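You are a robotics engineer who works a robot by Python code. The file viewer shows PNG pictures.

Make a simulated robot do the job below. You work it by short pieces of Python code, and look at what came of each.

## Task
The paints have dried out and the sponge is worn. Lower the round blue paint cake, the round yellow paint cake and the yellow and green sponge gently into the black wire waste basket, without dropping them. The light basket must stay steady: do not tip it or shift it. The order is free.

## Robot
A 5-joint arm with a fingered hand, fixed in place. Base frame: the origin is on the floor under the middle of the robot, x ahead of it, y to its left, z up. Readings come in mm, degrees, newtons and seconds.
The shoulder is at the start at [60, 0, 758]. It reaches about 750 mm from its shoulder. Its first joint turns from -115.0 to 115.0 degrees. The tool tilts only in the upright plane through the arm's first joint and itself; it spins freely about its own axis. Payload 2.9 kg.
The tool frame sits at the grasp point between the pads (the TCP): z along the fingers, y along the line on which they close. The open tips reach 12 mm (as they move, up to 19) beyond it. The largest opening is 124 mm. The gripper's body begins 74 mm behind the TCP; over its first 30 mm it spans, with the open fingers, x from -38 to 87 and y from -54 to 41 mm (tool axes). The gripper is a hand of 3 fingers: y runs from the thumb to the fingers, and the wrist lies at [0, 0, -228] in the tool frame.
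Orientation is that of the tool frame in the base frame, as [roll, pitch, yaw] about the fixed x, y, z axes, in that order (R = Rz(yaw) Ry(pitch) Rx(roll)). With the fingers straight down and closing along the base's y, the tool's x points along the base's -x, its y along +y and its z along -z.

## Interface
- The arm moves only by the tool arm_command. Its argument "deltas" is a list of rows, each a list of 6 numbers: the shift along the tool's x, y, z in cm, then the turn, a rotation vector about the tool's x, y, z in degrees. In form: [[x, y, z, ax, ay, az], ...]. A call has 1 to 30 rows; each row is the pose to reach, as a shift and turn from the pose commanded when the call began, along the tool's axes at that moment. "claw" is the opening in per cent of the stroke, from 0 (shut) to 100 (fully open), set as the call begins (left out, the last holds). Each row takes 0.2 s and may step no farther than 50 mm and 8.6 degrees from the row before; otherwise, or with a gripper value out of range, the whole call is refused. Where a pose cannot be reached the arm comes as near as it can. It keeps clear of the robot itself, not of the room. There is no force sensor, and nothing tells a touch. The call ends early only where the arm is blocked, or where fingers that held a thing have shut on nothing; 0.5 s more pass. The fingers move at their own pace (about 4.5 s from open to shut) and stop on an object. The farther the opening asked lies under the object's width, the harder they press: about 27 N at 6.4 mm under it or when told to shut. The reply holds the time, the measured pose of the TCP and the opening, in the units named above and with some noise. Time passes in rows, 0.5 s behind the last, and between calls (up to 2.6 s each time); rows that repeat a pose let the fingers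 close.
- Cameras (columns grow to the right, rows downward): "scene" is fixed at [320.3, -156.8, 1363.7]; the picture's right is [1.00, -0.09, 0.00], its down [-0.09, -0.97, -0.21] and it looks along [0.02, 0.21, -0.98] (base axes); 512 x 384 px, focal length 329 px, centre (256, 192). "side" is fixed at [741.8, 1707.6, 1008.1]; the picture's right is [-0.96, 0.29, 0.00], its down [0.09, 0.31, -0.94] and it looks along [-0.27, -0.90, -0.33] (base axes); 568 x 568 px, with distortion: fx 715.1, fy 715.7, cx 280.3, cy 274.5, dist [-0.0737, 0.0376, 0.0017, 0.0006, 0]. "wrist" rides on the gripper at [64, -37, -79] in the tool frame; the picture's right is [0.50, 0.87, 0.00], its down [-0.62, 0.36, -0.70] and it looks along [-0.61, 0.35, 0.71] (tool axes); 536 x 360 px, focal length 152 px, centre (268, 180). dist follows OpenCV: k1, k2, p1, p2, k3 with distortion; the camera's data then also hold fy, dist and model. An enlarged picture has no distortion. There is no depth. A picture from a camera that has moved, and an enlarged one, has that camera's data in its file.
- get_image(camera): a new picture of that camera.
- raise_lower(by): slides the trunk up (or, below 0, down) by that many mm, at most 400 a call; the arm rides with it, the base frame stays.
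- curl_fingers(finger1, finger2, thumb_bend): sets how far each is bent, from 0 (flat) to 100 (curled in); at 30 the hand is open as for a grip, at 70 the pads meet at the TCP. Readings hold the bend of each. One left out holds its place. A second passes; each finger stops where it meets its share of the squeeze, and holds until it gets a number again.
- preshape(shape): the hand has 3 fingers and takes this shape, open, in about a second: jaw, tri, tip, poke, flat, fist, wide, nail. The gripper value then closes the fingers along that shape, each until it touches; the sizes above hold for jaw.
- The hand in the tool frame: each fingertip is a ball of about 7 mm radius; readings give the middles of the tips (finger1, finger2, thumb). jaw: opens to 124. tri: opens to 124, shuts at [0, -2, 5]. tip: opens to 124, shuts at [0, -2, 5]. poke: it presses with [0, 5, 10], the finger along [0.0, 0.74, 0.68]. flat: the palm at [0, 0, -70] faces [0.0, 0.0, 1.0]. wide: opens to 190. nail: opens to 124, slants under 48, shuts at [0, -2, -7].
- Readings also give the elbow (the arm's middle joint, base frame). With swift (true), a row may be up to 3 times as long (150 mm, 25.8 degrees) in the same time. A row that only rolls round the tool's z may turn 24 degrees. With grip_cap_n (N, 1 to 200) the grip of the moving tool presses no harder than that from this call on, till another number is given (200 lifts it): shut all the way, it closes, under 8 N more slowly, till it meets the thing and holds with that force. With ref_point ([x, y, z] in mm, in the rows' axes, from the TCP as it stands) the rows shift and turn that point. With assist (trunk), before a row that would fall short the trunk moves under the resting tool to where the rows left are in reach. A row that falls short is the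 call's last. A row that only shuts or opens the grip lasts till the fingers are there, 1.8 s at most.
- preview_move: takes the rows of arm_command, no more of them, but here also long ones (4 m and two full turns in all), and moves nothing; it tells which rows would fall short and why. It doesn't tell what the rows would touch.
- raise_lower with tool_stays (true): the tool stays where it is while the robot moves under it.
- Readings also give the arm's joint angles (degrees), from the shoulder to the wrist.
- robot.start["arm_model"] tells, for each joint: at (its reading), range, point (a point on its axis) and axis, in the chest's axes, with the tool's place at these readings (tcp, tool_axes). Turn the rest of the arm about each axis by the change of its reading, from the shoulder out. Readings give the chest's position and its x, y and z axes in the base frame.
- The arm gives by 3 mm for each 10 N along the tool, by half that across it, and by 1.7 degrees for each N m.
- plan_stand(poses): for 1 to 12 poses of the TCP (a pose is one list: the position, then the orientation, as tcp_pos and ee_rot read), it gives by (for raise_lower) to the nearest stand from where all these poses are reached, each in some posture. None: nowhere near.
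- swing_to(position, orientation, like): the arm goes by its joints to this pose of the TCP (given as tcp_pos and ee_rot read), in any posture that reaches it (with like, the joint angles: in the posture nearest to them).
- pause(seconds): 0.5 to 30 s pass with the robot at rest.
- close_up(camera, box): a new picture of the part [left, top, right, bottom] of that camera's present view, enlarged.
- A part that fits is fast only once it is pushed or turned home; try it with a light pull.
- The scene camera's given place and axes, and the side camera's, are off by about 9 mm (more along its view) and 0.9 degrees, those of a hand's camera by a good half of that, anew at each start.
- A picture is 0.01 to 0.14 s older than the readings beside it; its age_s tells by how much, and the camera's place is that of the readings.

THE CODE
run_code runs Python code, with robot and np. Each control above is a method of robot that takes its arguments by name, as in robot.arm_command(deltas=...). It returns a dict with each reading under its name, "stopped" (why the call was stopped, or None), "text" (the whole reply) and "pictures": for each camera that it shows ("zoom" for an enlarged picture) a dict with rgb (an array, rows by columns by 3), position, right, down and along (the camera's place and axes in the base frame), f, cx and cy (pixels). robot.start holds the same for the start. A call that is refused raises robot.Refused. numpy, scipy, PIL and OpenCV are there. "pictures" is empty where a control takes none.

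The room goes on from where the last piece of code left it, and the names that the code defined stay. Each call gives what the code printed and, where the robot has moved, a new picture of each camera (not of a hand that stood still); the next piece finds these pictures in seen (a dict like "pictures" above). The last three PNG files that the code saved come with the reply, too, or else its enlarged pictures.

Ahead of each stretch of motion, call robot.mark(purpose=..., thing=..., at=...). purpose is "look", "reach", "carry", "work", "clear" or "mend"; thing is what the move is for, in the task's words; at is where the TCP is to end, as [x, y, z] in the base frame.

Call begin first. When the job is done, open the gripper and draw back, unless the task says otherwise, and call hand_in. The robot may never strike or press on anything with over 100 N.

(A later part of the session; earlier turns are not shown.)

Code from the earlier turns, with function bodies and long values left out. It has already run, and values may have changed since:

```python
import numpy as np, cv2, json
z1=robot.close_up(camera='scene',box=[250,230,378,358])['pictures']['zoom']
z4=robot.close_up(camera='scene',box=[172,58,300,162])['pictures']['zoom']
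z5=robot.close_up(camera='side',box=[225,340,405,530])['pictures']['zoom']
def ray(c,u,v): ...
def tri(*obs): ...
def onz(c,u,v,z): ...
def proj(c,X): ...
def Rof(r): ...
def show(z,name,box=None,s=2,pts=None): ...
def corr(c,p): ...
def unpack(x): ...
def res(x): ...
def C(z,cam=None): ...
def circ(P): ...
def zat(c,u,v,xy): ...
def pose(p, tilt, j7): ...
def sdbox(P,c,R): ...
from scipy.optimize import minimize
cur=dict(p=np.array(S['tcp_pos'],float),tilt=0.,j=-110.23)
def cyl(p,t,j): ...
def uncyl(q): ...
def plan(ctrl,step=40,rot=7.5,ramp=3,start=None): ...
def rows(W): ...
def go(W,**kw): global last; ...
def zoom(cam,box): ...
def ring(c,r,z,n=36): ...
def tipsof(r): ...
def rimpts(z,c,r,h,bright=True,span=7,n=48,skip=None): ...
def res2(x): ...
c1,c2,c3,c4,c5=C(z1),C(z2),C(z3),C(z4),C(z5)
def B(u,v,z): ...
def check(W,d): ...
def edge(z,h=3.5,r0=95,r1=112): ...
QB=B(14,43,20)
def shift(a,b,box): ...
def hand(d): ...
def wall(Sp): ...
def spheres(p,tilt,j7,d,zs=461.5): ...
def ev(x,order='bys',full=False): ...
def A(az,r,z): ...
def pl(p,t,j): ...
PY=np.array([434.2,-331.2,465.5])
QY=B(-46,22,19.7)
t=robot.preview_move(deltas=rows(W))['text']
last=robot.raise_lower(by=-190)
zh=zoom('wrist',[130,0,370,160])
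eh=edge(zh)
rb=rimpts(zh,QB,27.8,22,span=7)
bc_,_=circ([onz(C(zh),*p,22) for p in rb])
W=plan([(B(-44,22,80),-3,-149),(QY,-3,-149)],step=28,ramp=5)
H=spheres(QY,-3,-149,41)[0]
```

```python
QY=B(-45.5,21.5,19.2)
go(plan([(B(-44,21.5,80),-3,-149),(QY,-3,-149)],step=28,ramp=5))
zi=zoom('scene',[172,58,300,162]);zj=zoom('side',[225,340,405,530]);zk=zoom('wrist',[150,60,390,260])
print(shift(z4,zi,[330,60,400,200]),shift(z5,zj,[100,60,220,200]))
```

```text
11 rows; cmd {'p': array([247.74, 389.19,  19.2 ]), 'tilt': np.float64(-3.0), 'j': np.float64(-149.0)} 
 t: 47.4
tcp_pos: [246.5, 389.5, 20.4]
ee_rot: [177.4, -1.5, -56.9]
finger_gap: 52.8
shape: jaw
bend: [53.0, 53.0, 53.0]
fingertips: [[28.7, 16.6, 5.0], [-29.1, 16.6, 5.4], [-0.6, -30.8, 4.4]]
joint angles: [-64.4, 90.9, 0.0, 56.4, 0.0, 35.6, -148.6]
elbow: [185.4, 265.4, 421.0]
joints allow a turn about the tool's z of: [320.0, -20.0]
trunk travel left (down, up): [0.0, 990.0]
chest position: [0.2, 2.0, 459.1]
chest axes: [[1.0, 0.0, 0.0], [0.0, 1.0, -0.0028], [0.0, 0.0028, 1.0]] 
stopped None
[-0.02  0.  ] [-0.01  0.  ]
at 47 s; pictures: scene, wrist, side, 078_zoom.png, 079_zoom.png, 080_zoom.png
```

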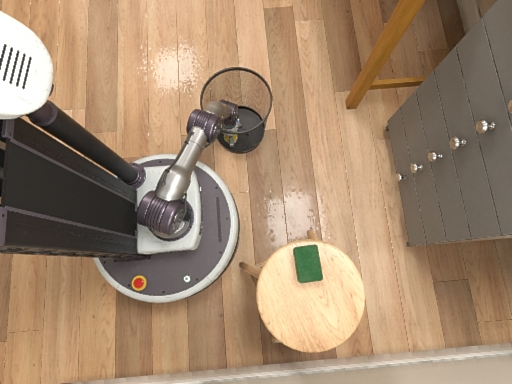

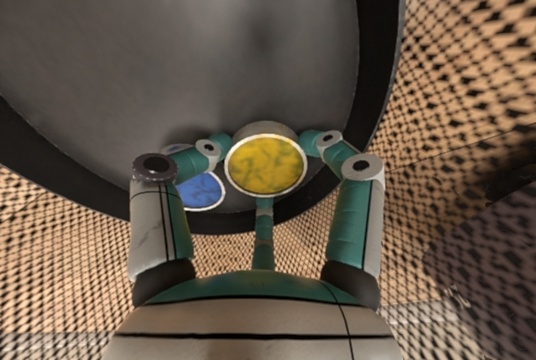

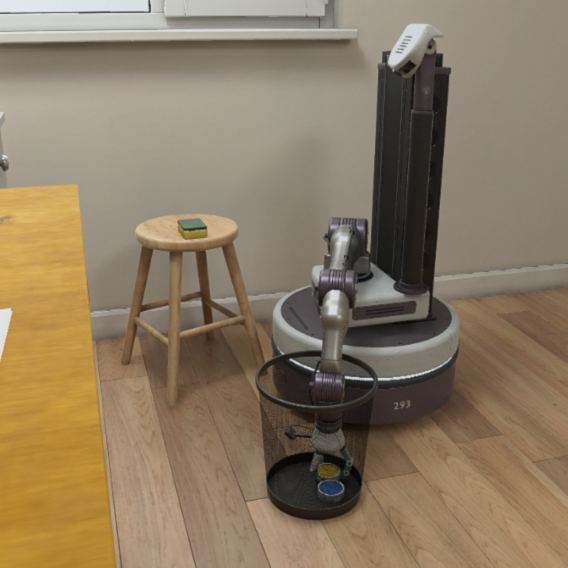

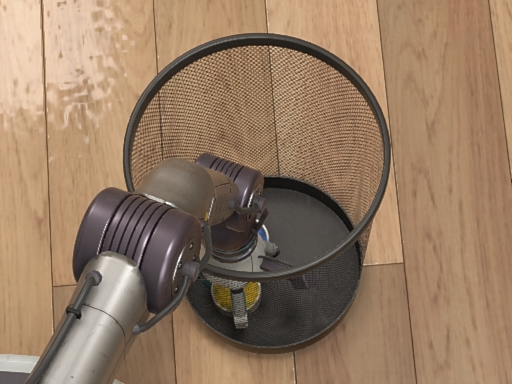

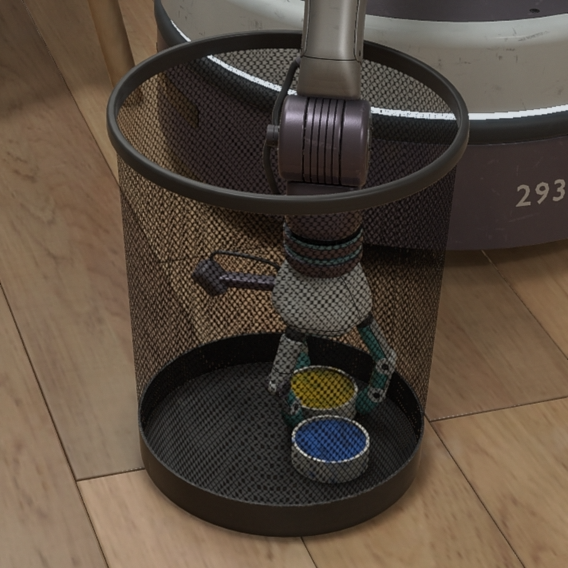

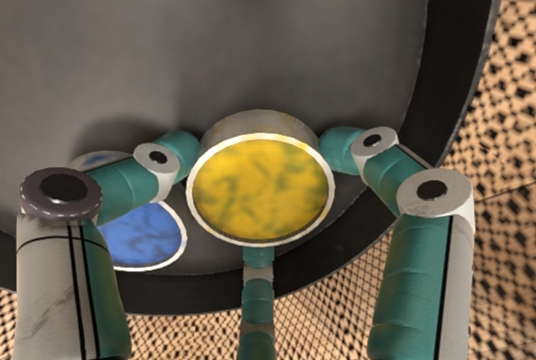

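```python
zs1=zoom('scene',[250,230,378,358]);print('sponge shift',shift(z1,zs1,[180,30,300,170]))
cs=np.array([onz(c1,*p,479.5) for p in [(194,52),(266,42),(284,150),(211,161)]]);SC=cs.mean(0);print(SC)
LA=np.array([np.cos(np.radians(92.8)),np.sin(np.radians(92.8))])
PS=np.r_[SC[:2]-8*LA,471];JS=np.degrees(cyl(PS,0,0)[0])-92.8;print(PS,JS)
robot.mark(purpose='clear',thing='round yellow paint cake',at=B(-30,18,340).tolist())
go([(QY,-3,-149)],claw=56)
W=plan([(B(-44,21.5,90),-3,-149),(B(-30,18,340),-2,-149)],step=44,ramp=2)
check(W,43)
go(W)
zs1=zoom('scene',[250,230,378,358]);sh=shift(z1,zs1,[180,30,300,170]);print('sponge shift',sh)
W=plan([(B(-32,8,450),-2,-146),(A(10,410,535),0,-130),(PS+[0,0,54],0,JS)],step=44,ramp=2)
print(np.array([w[0] for w in W]))
t=robot.preview_move(deltas=rows(W))['text'];print(t)
if 'every row' in t and np.abs(sh).max()<2:
    robot.mark(purpose='reach',thing='yellow and green sponge',at=PS.tolist())
    go(W,claw=78)
    zb=zoom('wrist',[130,30,410,240]);zi=zoom('scene',[172,58,300,162]);za=zoom('side',[140,150,240,250])
    print(shift(z4,zi,[330,60,400,200]))
    show(zb,'a.png',None,2,proj(C(zb),np.vstack([np.linspace(cs[i],cs[(i+1)%4],10) for i in range(4)])));show(zi,'b.png',None,1);show(za,'c.png',None,1)
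```

```text
sponge shift [-0.03  0.02]
[ 448.24 -169.91  479.5 ]
[ 448.63 -177.9   471.  ] -117.5192867640674
1 rows; cmd {'p': array([247.74, 389.19,  19.2 ]), 'tilt': -3, 'j': -149} 
 t: 48.4
tcp_pos: [246.5, 389.4, 20.0]
ee_rot: [177.3, -1.5, -57.0]
finger_gap: 69.0
shape: jaw
bend: [48.0, 48.0, 48.0]
fingertips: [[35.7, 20.8, 4.9], [-36.2, 21.1, 5.1], [-0.3, -41.3, 5.2]]
joint angles: [-64.4, 91.0, 0.0, 56.2, 0.0, 35.7, -148.7]
elbow: [186.3, 264.3, 420.9]
joints allow a turn about the tool's z of: [320.0, -20.0]
trunk travel left (down, up): [0.0, 990.0]
chest position: [0.2, 2.1, 459.0]
chest axes: [[1.0, 0.0, -0.0001], [0.0, 1.0, -0.0029], [0.0001, 0.0029, 1.0]] 
stopped None
[247.93 389.48  32.58] -3.0 -149 hand 9.6 arm 24.9 D 487.0
[248.5  390.23  59.33] -3.0 -149 hand 11.9 arm 38.1 D 477.2
[249.6  391.55  99.44] -2.9 -149 hand 15.7 arm 48.5 D 465.3
[250.87 393.01 139.55] -2.7 -149 hand 19.6 arm 73.1 D 456.7
[252.23 394.54 179.64] -2.6 -149 hand 23.1 arm 105.1 D 451.6
[253.67 396.13 219.74] -2.5 -149 hand 26.7 arm 140.5 D 450.0
[255.16 397.75 259.83] -2.3 -149 hand 30.4 arm 177.6 D 452.1
[256.7  399.41 299.92] -2.2 -149 hand 38.1 arm 215.7 D 457.7
[257.75 400.52 326.64] -2.1 -149 hand 51.5 arm 241.4 D 463.4
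[258.27 401.08 340.  ] -2.0 -149 hand 59.7 arm 254.3 D 466.8
10 rows; cmd {'p': array([258.27, 401.08, 340.  ]), 'tilt': np.float64(-2.0), 'j': np.float64(-149.0)} 
 t: 50.8
tcp_pos: [257.7, 401.7, 340.0]
ee_rot: [178.1, -1.2, -57.3]
finger_gap: 69.2
shape: jaw
bend: [48.0, 47.0, 48.0]
fingertips: [[35.7, 20.8, 4.9], [-36.2, 21.1, 5.1], [-0.3, -41.3, 5.2]]
joint angles: [-63.7, 46.7, 0.0, 68.9, 0.0, 66.5, -149.0]
elbow: [163.9, 211.9, 636.6]
joints allow a turn about the tool's z of: [320.0, -20.0]
trunk travel left (down, up): [0.0, 990.0]
chest position: [0.2, 2.0, 459.0]
chest axes: [[1.0, 0.0, 0.0], [0.0, 1.0, -0.0028], [0.0, 0.0028, 1.0]] 
stopped None
sponge shift [-0.04  0.01]
[[ 259.97  399.84  353.81]
 [ 267.54  394.71  380.15]
 [ 287.57  380.62  413.96]
 [ 313.24  360.27  440.  ]
 [ 340.37  335.19  459.73]
 [ 366.69  306.31  474.85]
 [ 390.99  274.24  486.59]
 [ 412.54  239.59  495.81]
 [ 431.11  203.69  503.44]
 [ 446.71  166.91  509.79]
 [ 459.32  129.38  514.97]
 [ 468.91   91.24  519.11]
 [ 475.42   52.66  522.29]
 [ 478.84   13.79  524.58]
 [ 479.12  -25.17  526.07]
 [ 476.25  -64.03  526.8 ]
 [ 470.21 -102.59  526.84]
 [ 461.   -140.62  526.22]
 [ 453.1  -165.57  525.47]
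 [ 448.63 -177.9   525.  ]]
every row is in reach
fingertips at the last pose, as now bent (base frame): [[411.0, -158.0, 521.0], [483.0, -155.0, 521.0], [450.0, -219.0, 521.0]]
20 rows; cmd {'p': array([ 448.63, -177.9 ,  525.  ]), 'tilt': np.float64(0.0), 'j': np.float64(-117.5192867640674)} 
 t: 55.1
tcp_pos: [449.8, -177.5, 525.9]
ee_rot: [-179.9, -0.2, -177.2]
finger_gap: 95.6
shape: jaw
bend: [39.0, 39.0, 40.0]
fingertips: [[48.5, 28.0, 5.6], [-48.0, 27.8, 5.6], [-0.5, -55.2, 5.3]]
joint angles: [24.5, 41.9, 0.0, 30.8, 0.0, 107.4, -117.4]
elbow: [260.2, -89.9, 655.7]
joints allow a turn about the tool's z of: [290.0, -50.0]
trunk travel left (down, up): [0.0, 990.0]
chest position: [0.6, -0.2, 460.5]
chest axes: [[1.0, 0.0, -0.0007], [0.0, 1.0, -0.0003], [0.0007, 0.0003, 1.0]] 
stopped None
[-0.01  0.  ]
at 55 s; pictures: scene, wrist, side, a.png, b.png, c.png
```

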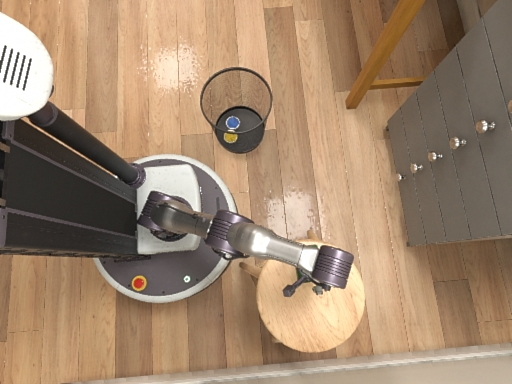

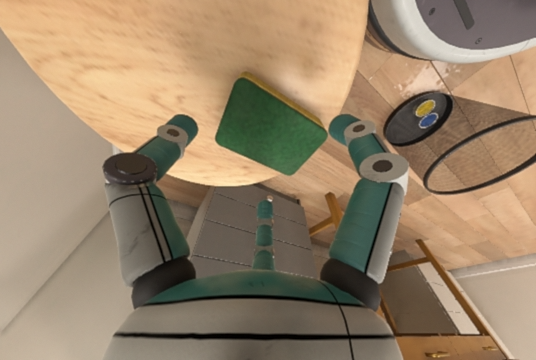

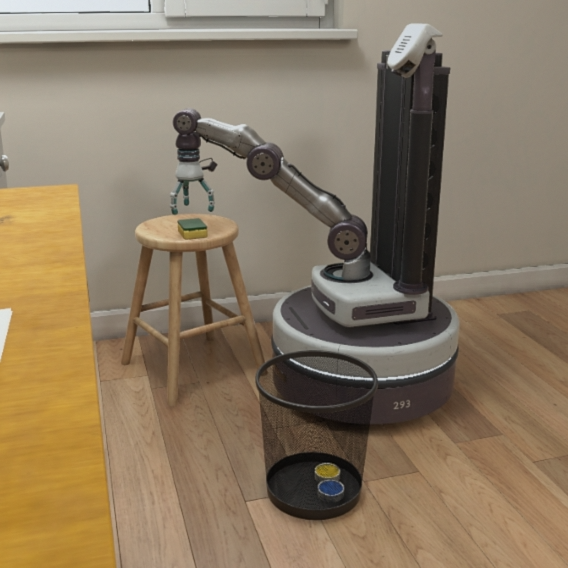

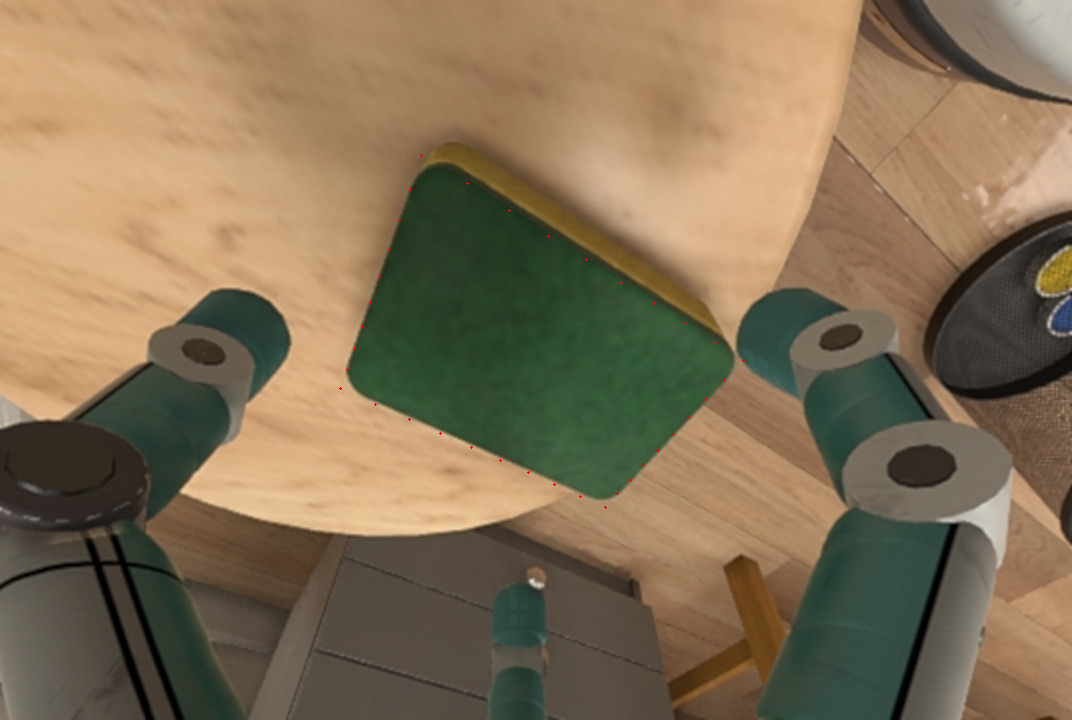

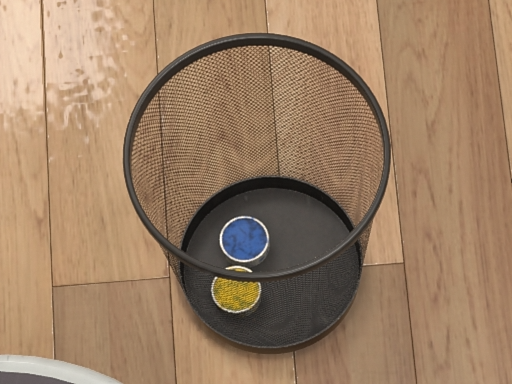

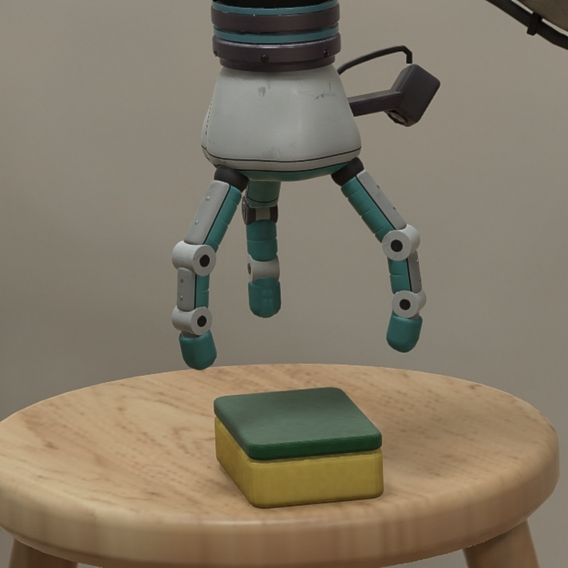

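```python
PS=np.array([446.6,-178.0,472.3]);JS=np.degrees(cyl(PS,0,0)[0])-92.8
go(plan([(PS,-0.5,JS)],step=22,ramp=2))
go([(PS,-0.5,JS)],claw=0,grip_cap_n=9)
zc=zoom('wrist',[130,40,410,260]);za=zoom('side',[140,170,240,270]);print(tipsof(last))
show(zc,'a.png',None,2,proj(C(zc),np.vstack([np.linspace(cs[i],cs[(i+1)%4],10) for i in range(4)])));show(za,'b.png',None,1)
```

```text
5 rows; cmd {'p': array([ 446.6, -178. ,  472.3]), 'tilt': np.float64(-0.5), 'j': np.float64(-117.64555153557409)} 
 t: 56.4
tcp_pos: [446.5, -176.3, 472.1]
ee_rot: [179.9, -0.2, -177.1]
finger_gap: 95.6
shape: jaw
bend: [39.0, 39.0, 40.0]
fingertips: [[48.5, 28.0, 5.6], [-48.0, 27.8, 5.6], [-0.5, -55.2, 5.3]]
joint angles: [24.6, 35.9, 0.0, 56.5, 0.0, 87.9, -117.6]
elbow: [241.8, -83.5, 680.4]
joints allow a turn about the tool's z of: [290.0, -50.0]
trunk travel left (down, up): [0.0, 990.0]
chest position: [0.6, -0.1, 460.5]
chest axes: [[1.0, 0.0, -0.0007], [0.0, 1.0, -0.0004], [0.0007, 0.0004, 1.0]] 
stopped None
1 rows; cmd {'p': array([ 446.6, -178. ,  472.3]), 'tilt': -0.5, 'j': np.float64(-117.64555153557409)} 
 t: 59.7
tcp_pos: [446.5, -176.3, 472.5]
ee_rot: [179.9, -0.2, -177.1]
finger_gap: 52.9
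shape: jaw
bend: [57.0, 55.0, 51.0]
fingertips: [[24.2, 14.7, 4.2], [-26.1, 15.4, 4.7], [0.2, -35.6, 3.5]]
joint angles: [24.6, 35.9, 0.0, 56.4, 0.0, 88.0, -117.6]
elbow: [241.8, -83.5, 680.4]
joints allow a turn about the tool's z of: [290.0, -50.0]
trunk travel left (down, up): [0.0, 990.0]
chest position: [0.6, -0.1, 460.5]
chest axes: [[1.0, 0.0, -0.0007], [0.0, 1.0, -0.0004], [0.0007, 0.0004, 1.0]] 
stopped None
[[ 421.57 -162.84  468.41]
 [ 471.77 -159.59  467.74]
 [ 448.09 -211.86  468.94]]
at 60 s; pictures: scene, wrist, side, a.png, b.png
```

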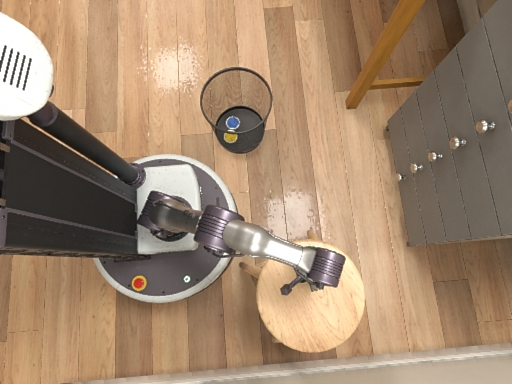

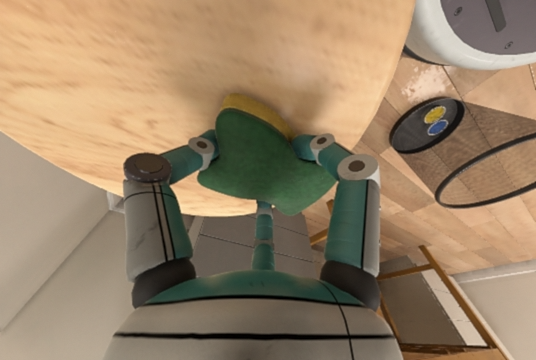

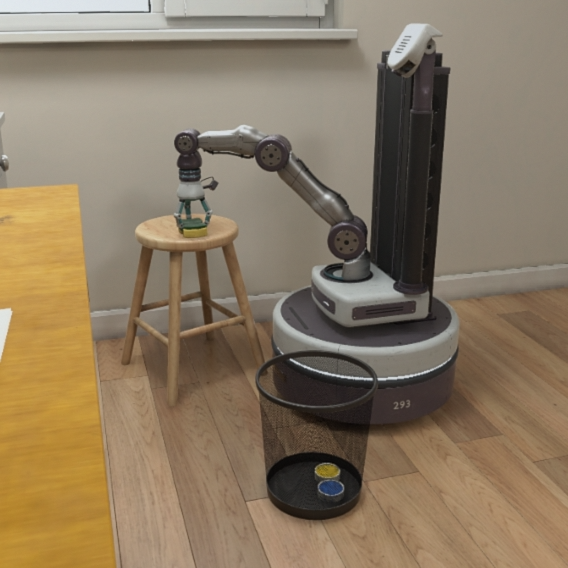

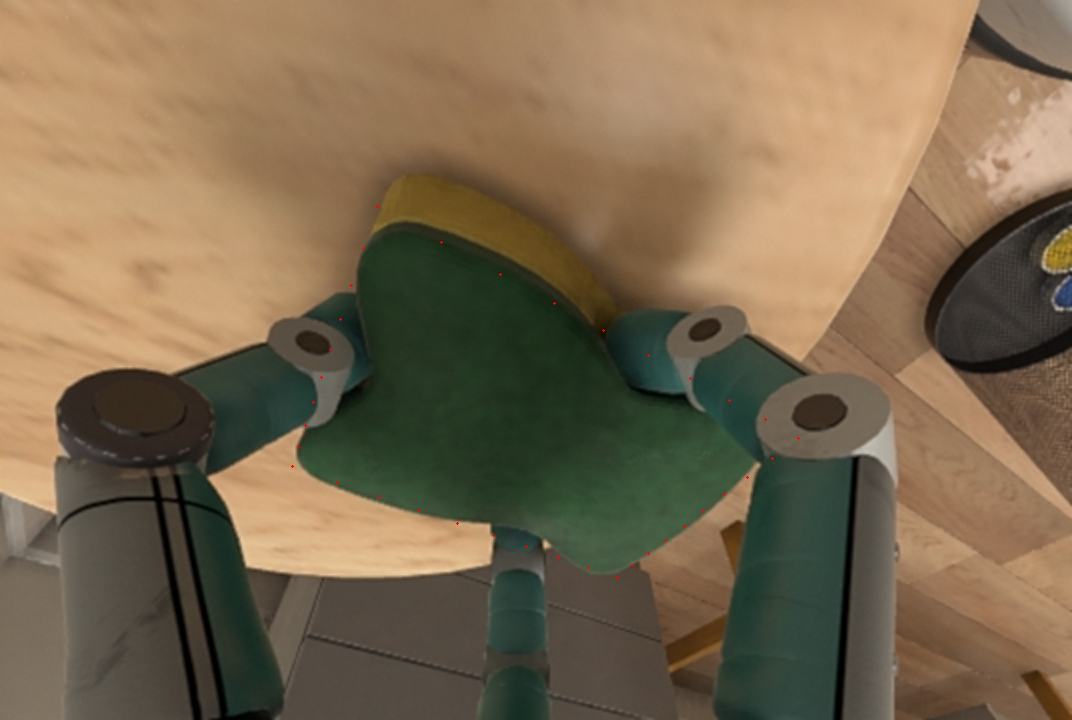

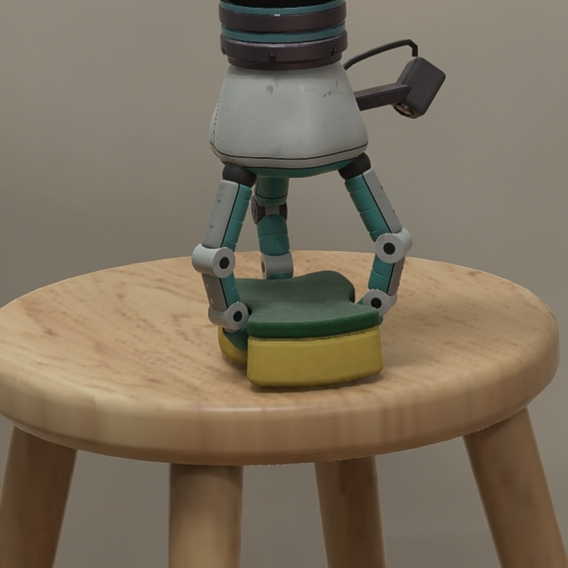

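```python
CK=[np.array([258.6,451.]),np.array([245.6,388.8])]
ry=rimpts(zk,QY,27.8,22,span=5);print(circ([onz(C(zk),*p,22) for p in ry]))
def evs(x,full=False,off=7.5):
    u,v,t,j=x;p=B(u,v,26);H,F,D=spheres(p,t,j,50,zs=459.5)
    R=pose(p,0,j);c=(p+off*R[:,1])[:2]
    body=np.array([[*(c+R[:2,:2]@[a*26,b*41]),5,6] for a in (-1,1) for b in (-1,1)])
    o=dict(hand=wall(H).min(),arm=wall(F).min(),reach=(524-D)*2,w=wall(body).min(),
      f=2.5*min((np.linalg.norm(H[[0,3,6],:2]-q,axis=1)-37).min() for q in CK),c=2.5*(sdbox(np.array(CK),c,R)-29).min())
    if full: return {k:round(float(v),1) for k,v in o.items()}
    return np.log(np.exp(-np.array(list(o.values()))/1.5).sum())*1.5+.1*t*t
r=minimize(evs,[-19,-41.5,-1.6,-11],method='Nelder-Mead');print(r.x,evs(r.x,True));XS=r.x
QS=B(XS[0],XS[1],25.5)
robot.mark(purpose='carry',thing='yellow and green sponge',at=QS.tolist())
W=plan([(A(-24.6,415,540),0,JS),(A(20,425,520),0,-62),(B(-19,-37,440),-.5,XS[3]),(B(-18,-35,335),-.5,XS[3])],step=40,ramp=3)
check(W,36)
t=robot.preview_move(deltas=rows(W))['text'];print(t)
if 'every row' in t:
    go(W)
    zi=zoom('scene',[172,58,300,162]);zj=zoom('side',[245,270,385,410]);zh=zoom('wrist',[130,40,410,260])
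    print(shift(z4,zi,[110,100,200,260]))
```

```text
(array([246.18, 388.86]), np.float64(28.76300675022361))
[-21.27 -41.42  -0.77  -8.14] {'hand': 8.5, 'arm': 7.5, 'reach': 40.8, 'w': 10.9, 'f': 9.0, 'c': 12.2}
[ 445.67 -176.35  481.64] -0.4 -118 hand 490.9 arm 540.4 D 493.4
[ 446.44 -168.09  498.68] -0.3 -116 hand 490.7 arm 540.5 D 499.4
[ 452.59 -146.48  516.03] -0.2 -113 hand 480.3 arm 534.4 D 506.4
[ 462.88 -111.51  526.99] -0.1 -106 hand 457.6 arm 521.1 D 511.4
[471.55 -74.56 530.87] -0.0 -100 hand 431.0 arm 506.2 D 513.6
[477.48 -36.85 530.99] -0.0 -93 hand 402.6 arm 491.1 D 514.2
[480.35   1.16 528.88] -0.0 -87 hand 373.3 arm 476.4 D 513.9
[480.12  39.21 525.72] -0.0 -80 hand 343.8 arm 462.4 D 513.4
[476.84  77.03 521.66] -0.0 -74 hand 314.6 arm 448.9 D 512.6
[470.6  114.37 516.65] -0.0 -67 hand 286.0 arm 436.2 D 511.8
[461.5  150.96 510.67] -0.1 -60 hand 258.4 arm 424.1 D 510.8
[449.68 186.59 503.68] -0.1 -53 hand 232.4 arm 412.8 D 509.7
[435.31 221.04 495.65] -0.2 -47 hand 208.7 arm 402.1 D 508.6
[418.56 254.13 486.57] -0.2 -40 hand 188.3 arm 391.9 D 507.5
[399.65 285.66 476.29] -0.3 -33 hand 172.2 arm 379.6 D 506.3
[378.89 314.77 462.94] -0.3 -26 hand 159.9 arm 364.5 D 504.0
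[357.31 340.59 444.99] -0.4 -20 hand 140.3 arm 346.5 D 499.9
[336.78 361.95 421.02] -0.4 -14 hand 118.6 arm 323.8 D 493.7
[320.48 377.17 390.2 ] -0.5 -10 hand 95.1 arm 295.8 D 485.5
[313.1  383.69 363.37] -0.5 -9 hand 76.8 arm 271.0 D 478.8
[310.86 385.7  344.53] -0.5 -8 hand 64.8 arm 253.2 D 474.4
[310.5  386.06 335.  ] -0.5 -8 hand 59.1 arm 244.0 D 472.4
every row is in reach
fingertips at the last pose, as now bent (base frame): [[294.0, 409.0, 332.0], [339.0, 389.0, 332.0], [295.0, 355.0, 332.0]]
22 rows; cmd {'p': array([310.5 , 386.06, 335.  ]), 'tilt': np.float64(-0.5), 'j': np.float64(-8.135715946033127)} 
 t: 64.6
tcp_pos: [310.6, 385.9, 336.7]
ee_rot: [-179.3, 0.0, 155.2]
finger_gap: 39.8
shape: jaw
bend: [60.0, 58.0, 56.0]
fingertips: [[20.1, 10.8, 3.6], [-21.7, 12.0, 5.2], [-0.2, -27.2, 4.3]]
joint angles: [-56.9, 48.5, 0.0, 66.1, 0.0, 65.9, -8.3]
elbow: [192.6, 201.2, 628.1]
joints allow a turn about the tool's z of: [180.0, -160.0]
trunk travel left (down, up): [0.0, 990.0]
chest position: [-0.4, 0.7, 459.7]
chest axes: [[1.0, 0.0, -0.0002], [0.0, 1.0, -0.0027], [0.0002, 0.0027, 1.0]] 
stopped None
[ 11.13 -14.15]
at 65 s; pictures: scene, wrist, side, 099_zoom.png, 100_zoom.png, 101_zoom.png
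```

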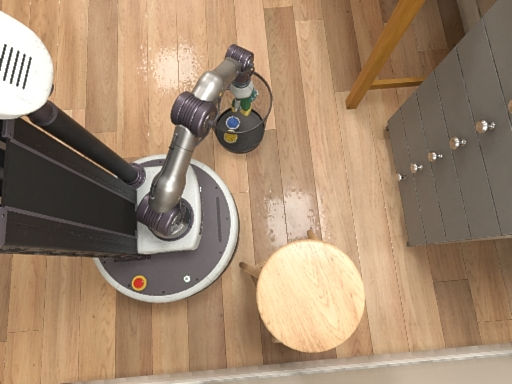

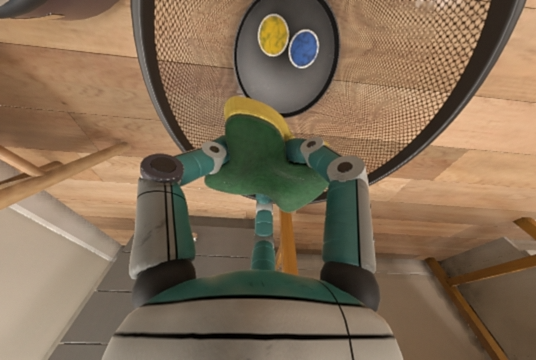

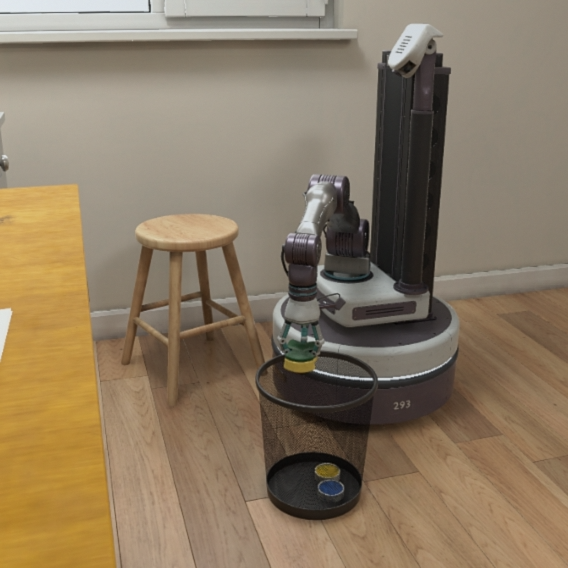

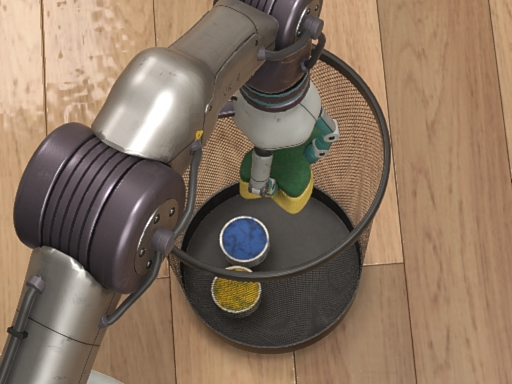

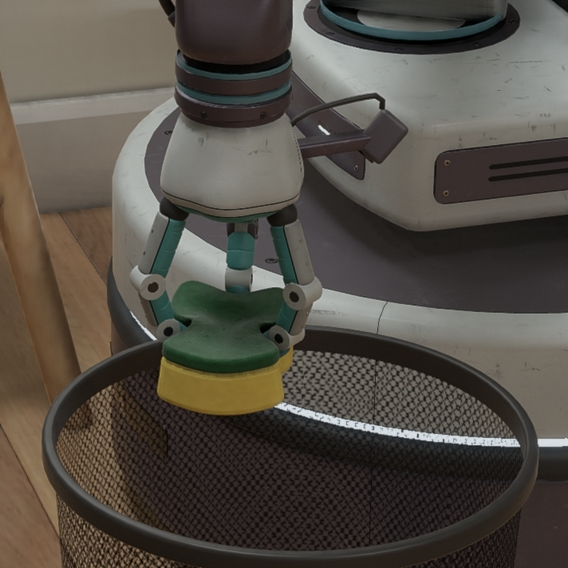

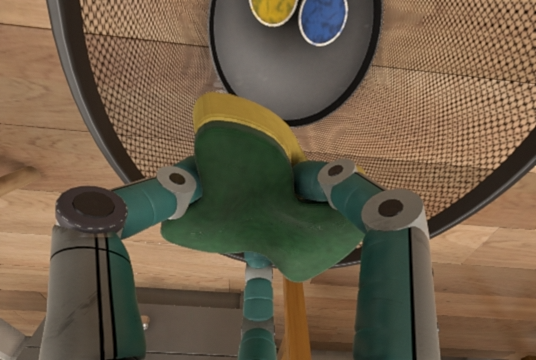

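```python
z5b=zoom('side',[225,340,405,530])
print(shift(z4,zi,[345,80,400,260]),shift(z5,z5b,[350,60,480,200]))
cj=C(zj);Rn=Rof(last);pn=np.array(last['tcp_pos'])
def onplane(c,u,v,n,p0):
    p,d=ray(c,u,v);return p+d*((p0-p)@n)/(d@n)
for uv in [(158,400),(222,415),(283,403),(163,347),(220,360),(279,352)]:
    print(uv,Rn.T@(onplane(cj,*uv,Rn[:,1],pn+54*Rn[:,1])-pn))
for uv in [(190,281),(278,288)]:
    print(uv,Rn.T@(onplane(cj,*uv,Rn[:,1],pn-40*Rn[:,1])-pn))
ci=C(zi);chh=C(zh)
for nm,obs in dict(backR=[(cj,186,282),(ci,297,197),(chh,163,238)],backL=[(cj,280,290),(ci,241,173),(chh,205,123)],backLbot=[(ci,240,193),(chh,203,94)],frontR=[(cj,164,348),(chh,298,282)]).items():
    Xx,e=tri(*obs);print(nm,Rn.T@(Xx-pn),e)
show(zi,'a.png',[200,80,400,280],5);show(zj,'b.png',[110,230,350,440],4)
```

```text
[-0.03 -0.03] [0.01 0.54]
(158, 400) [-31.48  54.    17.04]
(222, 415) [ 1.64 54.   23.09]
(283, 403) [32.88 54.   13.76]
(163, 347) [-28.89  54.   -13.45]
(220, 360) [ 0.39 54.   -8.26]
(279, 352) [ 30.42  54.   -15.03]
(190, 281) [-27.83 -40.    -5.98]
(278, 288) [ 19.93 -40.    -5.16]
backR [-29.84 -33.45  -7.09] [1.4, 1.4, 1.5]
backL [ 25.23 -32.02  -7.01] [3.6, 2.2, 4.5]
backLbot [ 26.36 -37.61  19.66] [1.4, 1.4]
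frontR [-29.46  42.73  -6.52] [0.9, 0.9]
at 65 s; pictures: a.png, b.png
```

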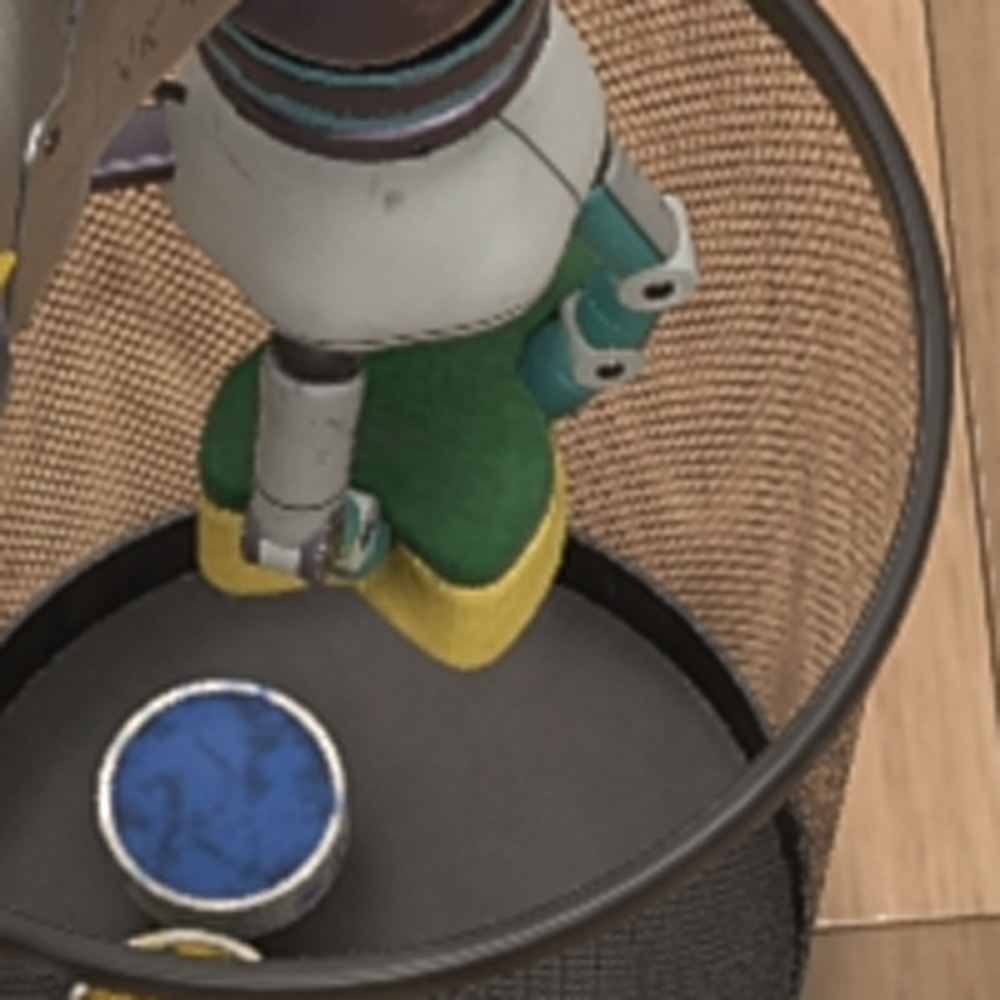

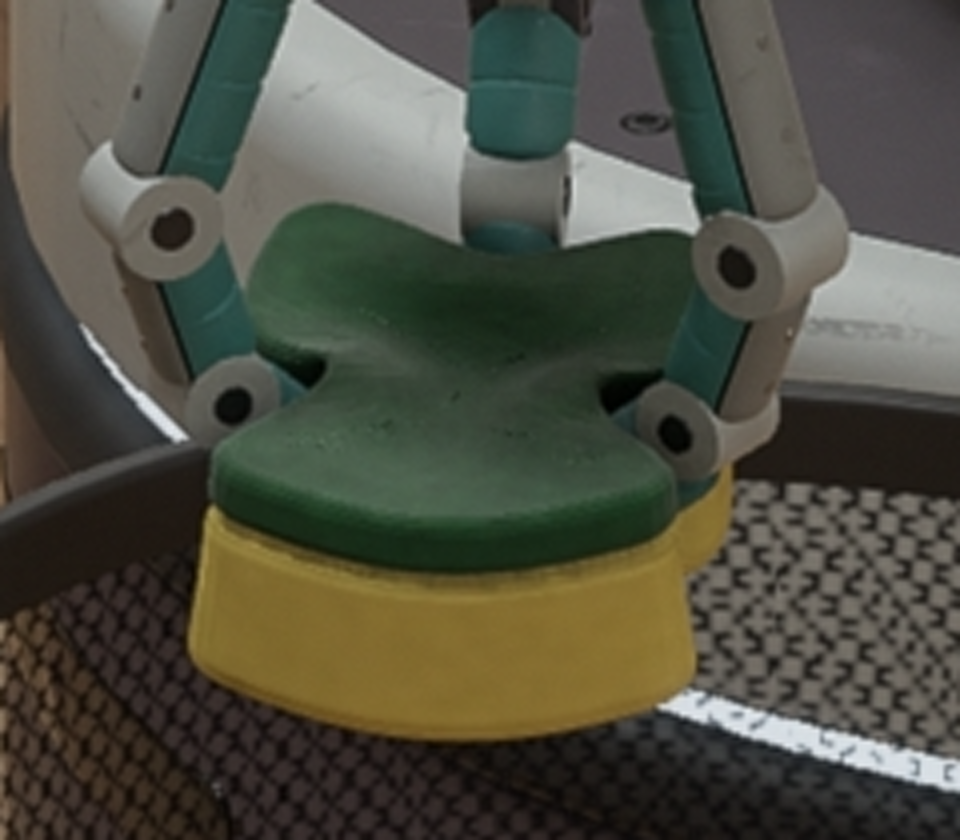

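```python
QS=B(-21,-41,25.5)
W=plan([(B(-20,-39,100),-.7,XS[3]),(QS,-.7,XS[3])],step=34,ramp=6)
check(W[::2]+W[-1:],30)
t=robot.preview_move(deltas=rows(W))['text'];print(t)
if 'every row' in t:
    go(W)
    zi=zoom('scene',[172,58,300,162]);zj=zoom('side',[225,340,405,530]);zk=zoom('wrist',[130,20,410,260])
    print(shift(z4,zi,[345,80,400,260]),shift(z5,zj,[380,90,480,200]))
```

```text
[310.55 386.   330.58] -0.5 -8 hand 59.9 arm 239.7 D 471.5
[310.79 385.65 308.47] -0.5 -8 hand 46.1 arm 218.1 D 467.3
[311.23 385.01 268.67] -0.6 -8 hand 34.5 arm 179.5 D 462.5
[311.88 384.07 211.19] -0.6 -8 hand 28.5 arm 124.8 D 461.4
[312.62 383.01 149.29] -0.6 -8 hand 24.2 arm 69.3 D 468.2
[313.34 381.96  91.81] -0.7 -8 hand 19.9 arm 29.2 D 481.6
[313.9  381.15  52.02] -0.7 -8 hand 16.8 arm 20.7 D 494.4
[314.24 380.65  29.92] -0.7 -8 hand 15.0 arm 9.7 D 502.8
[314.31 380.55  25.5 ] -0.7 -8 hand 14.7 arm 7.0 D 504.6
every row is in reach
fingertips at the last pose, as now bent (base frame): [[300.0, 399.0, 22.0], [338.0, 382.0, 21.0], [301.0, 355.0, 23.0]]
16 rows; cmd {'p': array([314.31, 380.55,  25.5 ]), 'tilt': np.float64(-0.7), 'j': np.float64(-8.135715946033127)} 
 t: 68.2
tcp_pos: [314.0, 380.7, 26.8]
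ee_rot: [-179.5, 0.0, 154.3]
finger_gap: 40.2
shape: jaw
bend: [60.0, 59.0, 56.0]
fingertips: [[20.1, 10.8, 3.6], [-20.5, 12.1, 3.9], [-0.2, -27.2, 4.3]]
joint angles: [-56.3, 93.0, 0.0, 47.9, 0.0, 39.5, -7.9]
elbow: [221.5, 242.9, 408.8]
joints allow a turn about the tool's z of: [180.0, -160.0]
trunk travel left (down, up): [0.0, 990.0]
chest position: [-0.4, 0.7, 459.8]
chest axes: [[1.0, 0.0, -0.0001], [0.0, 1.0, -0.0026], [0.0001, 0.0026, 1.0]] 
stopped None
[-0.02  0.01] [-0.01  0.56]
at 68 s; pictures: scene, wrist, side, 106_zoom.png, 107_zoom.png, 108_zoom.png
```

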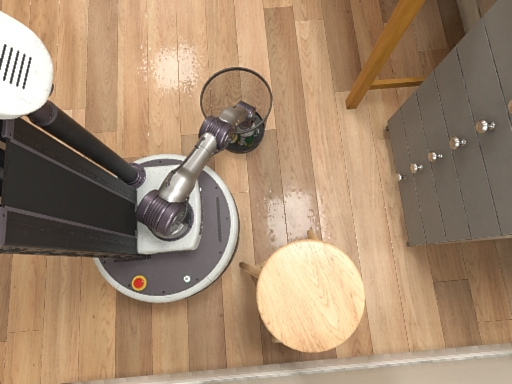

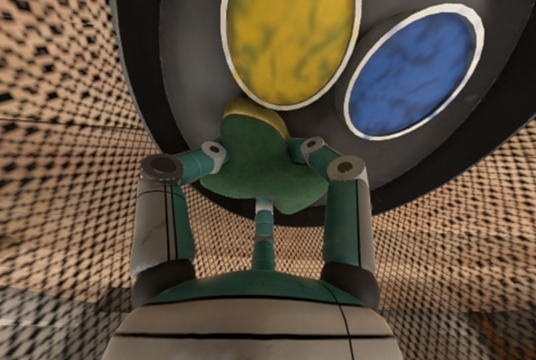

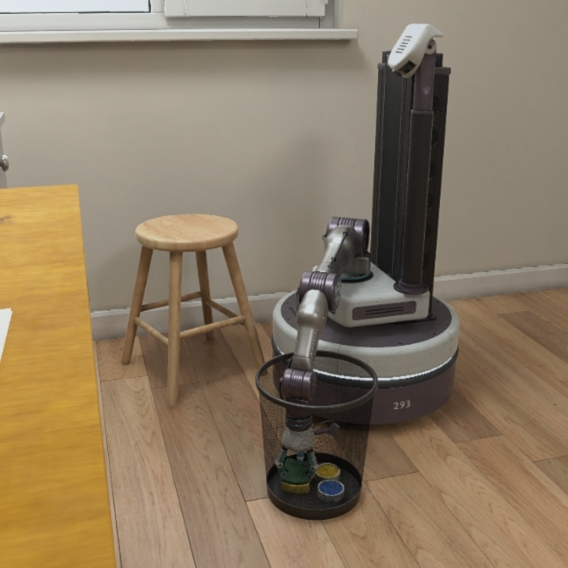

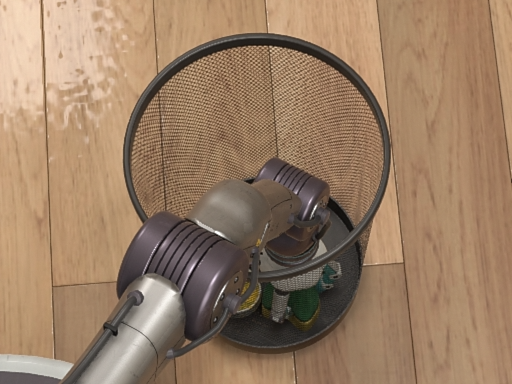

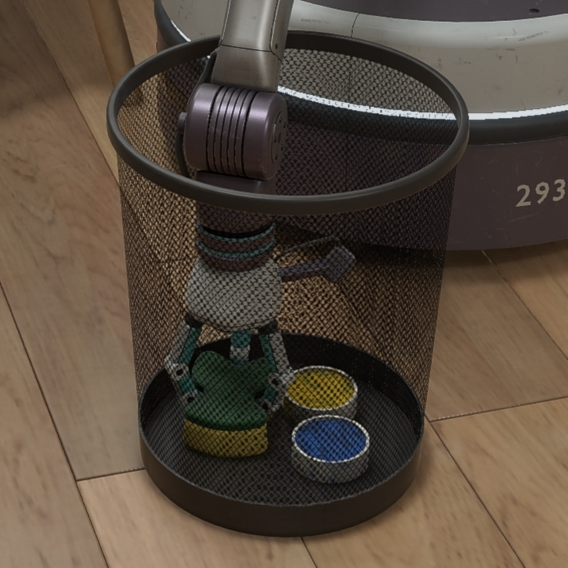

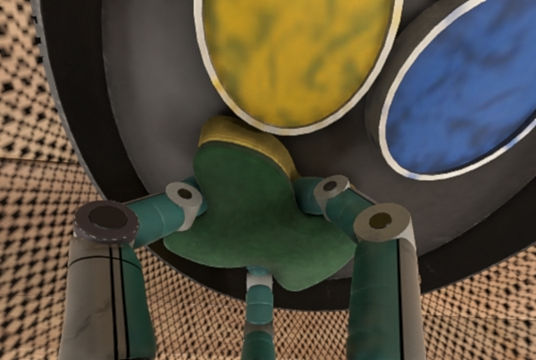

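```python
END=B(-12,-28,420)
robot.mark(purpose='clear',thing='yellow and green sponge',at=END.tolist())
go([(QS,-.7,XS[3])],claw=71)
zk=zoom('wrist',[130,20,410,260]);zj=zoom('side',[255,420,375,530]);zi=zoom('scene',[172,58,300,162])
print(shift(z4,zi,[345,80,400,260]))
```

```text
1 rows; cmd {'p': array([314.31, 380.55,  25.5 ]), 'tilt': -0.7, 'j': np.float64(-8.135715946033127)} 
 t: 69.4
tcp_pos: [314.2, 382.5, 26.3]
ee_rot: [-179.3, 0.0, 154.1]
finger_gap: 89.4
shape: jaw
bend: [41.0, 41.0, 41.0]
fingertips: [[44.6, 25.5, 5.7], [-44.4, 25.3, 4.8], [0.1, -51.1, 5.0]]
joint angles: [-56.3, 93.1, 0.0, 47.9, 0.0, 39.5, -7.9]
elbow: [221.5, 242.9, 408.8]
joints allow a turn about the tool's z of: [180.0, -160.0]
trunk travel left (down, up): [0.0, 990.0]
chest position: [-0.3, 0.8, 459.7]
chest axes: [[1.0, 0.0, -0.0003], [0.0, 1.0, -0.0028], [0.0003, 0.0028, 1.0]] 
stopped None
[-0.02 -0.  ]
at 69 s; pictures: scene, wrist, side, 111_zoom.png, 112_zoom.png, 113_zoom.png
```

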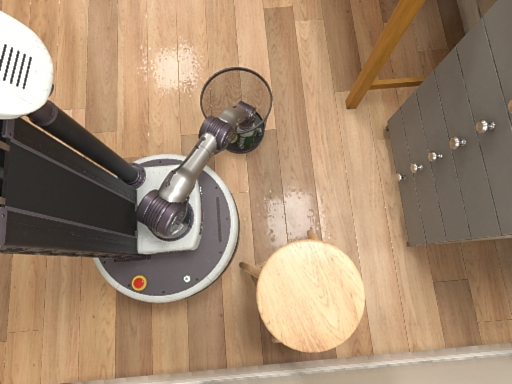

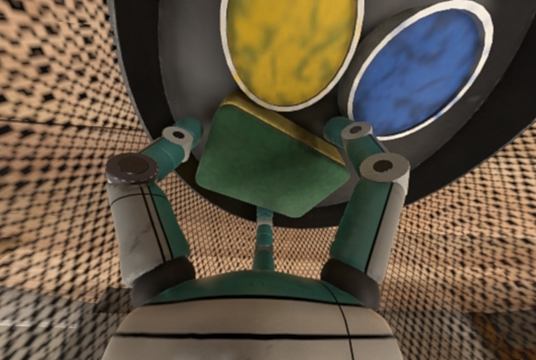

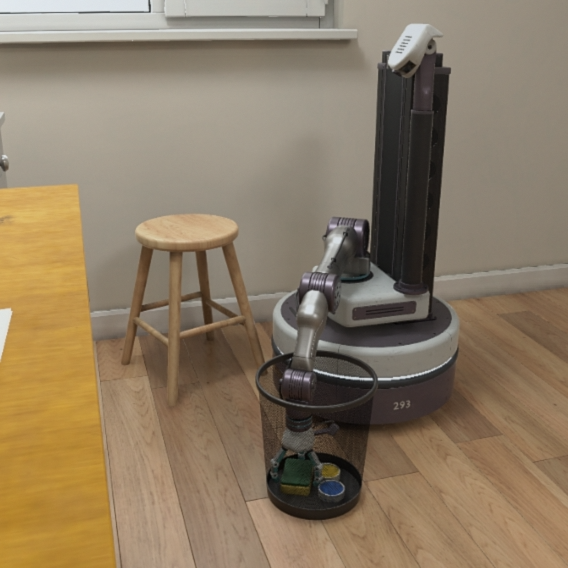

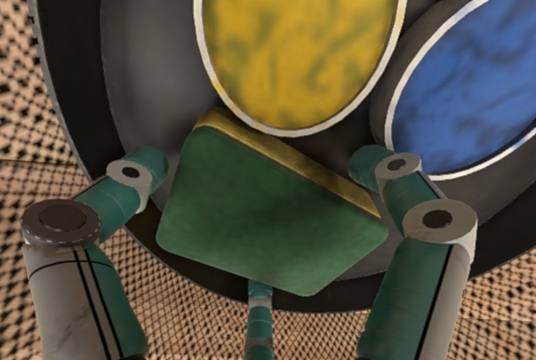

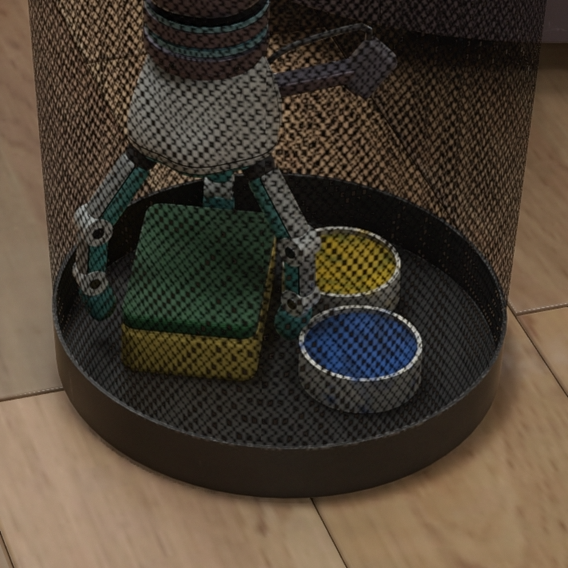

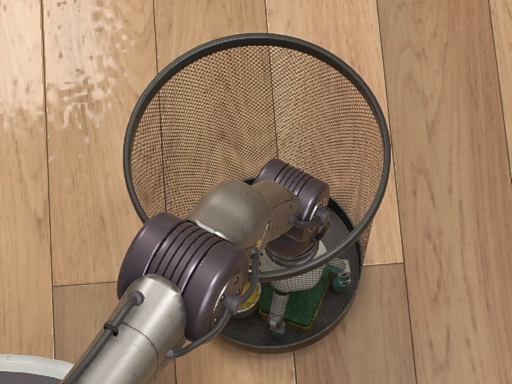

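```python
W=plan([(B(-21,-41,110),-.7,XS[3]),(END,0,XS[3])],step=42,ramp=3)
check(W,52)
go(W)
zi=zoom('scene',[172,58,300,162]);zj=zoom('side',[225,340,405,530]);zk=zoom('wrist',[190,0,370,120])
print(shift(z4,zi,[345,80,400,260]),shift(z5,zj,[130,490,430,550]),shift(z5,zj,[100,60,150,200]))
```

```text
[314.29 380.59  35.37] -0.7 -8 hand 8.7 arm 12.9 D 500.6
[314.17 380.85  55.11] -0.7 -8 hand 10.0 arm 20.0 D 493.2
[313.85 381.51  84.71] -0.7 -8 hand 12.2 arm 25.6 D 483.5
[313.3  382.65 124.18] -0.6 -8 hand 15.4 arm 49.2 D 473.3
[312.65 383.99 163.63] -0.5 -8 hand 18.7 arm 81.7 D 466.2
[311.94 385.46 203.08] -0.5 -8 hand 22.1 arm 117.7 D 462.5
[311.17 387.01 242.53] -0.4 -8 hand 25.6 arm 155.0 D 462.2
[310.36 388.63 281.97] -0.3 -8 hand 28.5 arm 193.1 D 465.2
[309.51 390.31 321.41] -0.2 -8 hand 42.4 arm 231.6 D 471.6
[308.63 392.04 360.85] -0.1 -8 hand 70.9 arm 270.4 D 481.1
[307.95 393.36 390.42] -0.1 -8 hand 97.0 arm 299.6 D 490.2
[307.49 394.25 410.14] -0.0 -8 hand 115.3 arm 319.1 D 497.2
[307.26 394.69 420.  ] 0.0 -8 hand 124.7 arm 328.8 D 500.9
13 rows; cmd {'p': array([307.26, 394.69, 420.  ]), 'tilt': np.float64(0.0), 'j': np.float64(-8.135715946033127)} 
 t: 72.5
tcp_pos: [306.6, 397.2, 422.2]
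ee_rot: [-180.0, 0.0, 155.8]
finger_gap: 89.1
shape: jaw
bend: [41.0, 41.0, 41.0]
fingertips: [[43.5, 26.2, 5.0], [-44.5, 25.3, 6.4], [0.1, -51.1, 5.0]]
joint angles: [-58.1, 47.1, 0.0, 47.3, 0.0, 85.5, -7.6]
elbow: [187.1, 201.1, 636.1]
joints allow a turn about the tool's z of: [180.0, -160.0]
trunk travel left (down, up): [0.0, 990.0]
chest position: [-0.4, 0.7, 459.7]
chest axes: [[1.0, 0.0, -0.0002], [0.0, 1.0, -0.0027], [0.0002, 0.0027, 1.0]] 
stopped None
[-0.01 -0.01] [0.04 0.04] [-0.    0.04]
at 72 s; pictures: scene, wrist, side, 116_zoom.png, 117_zoom.png, 118_zoom.png
```

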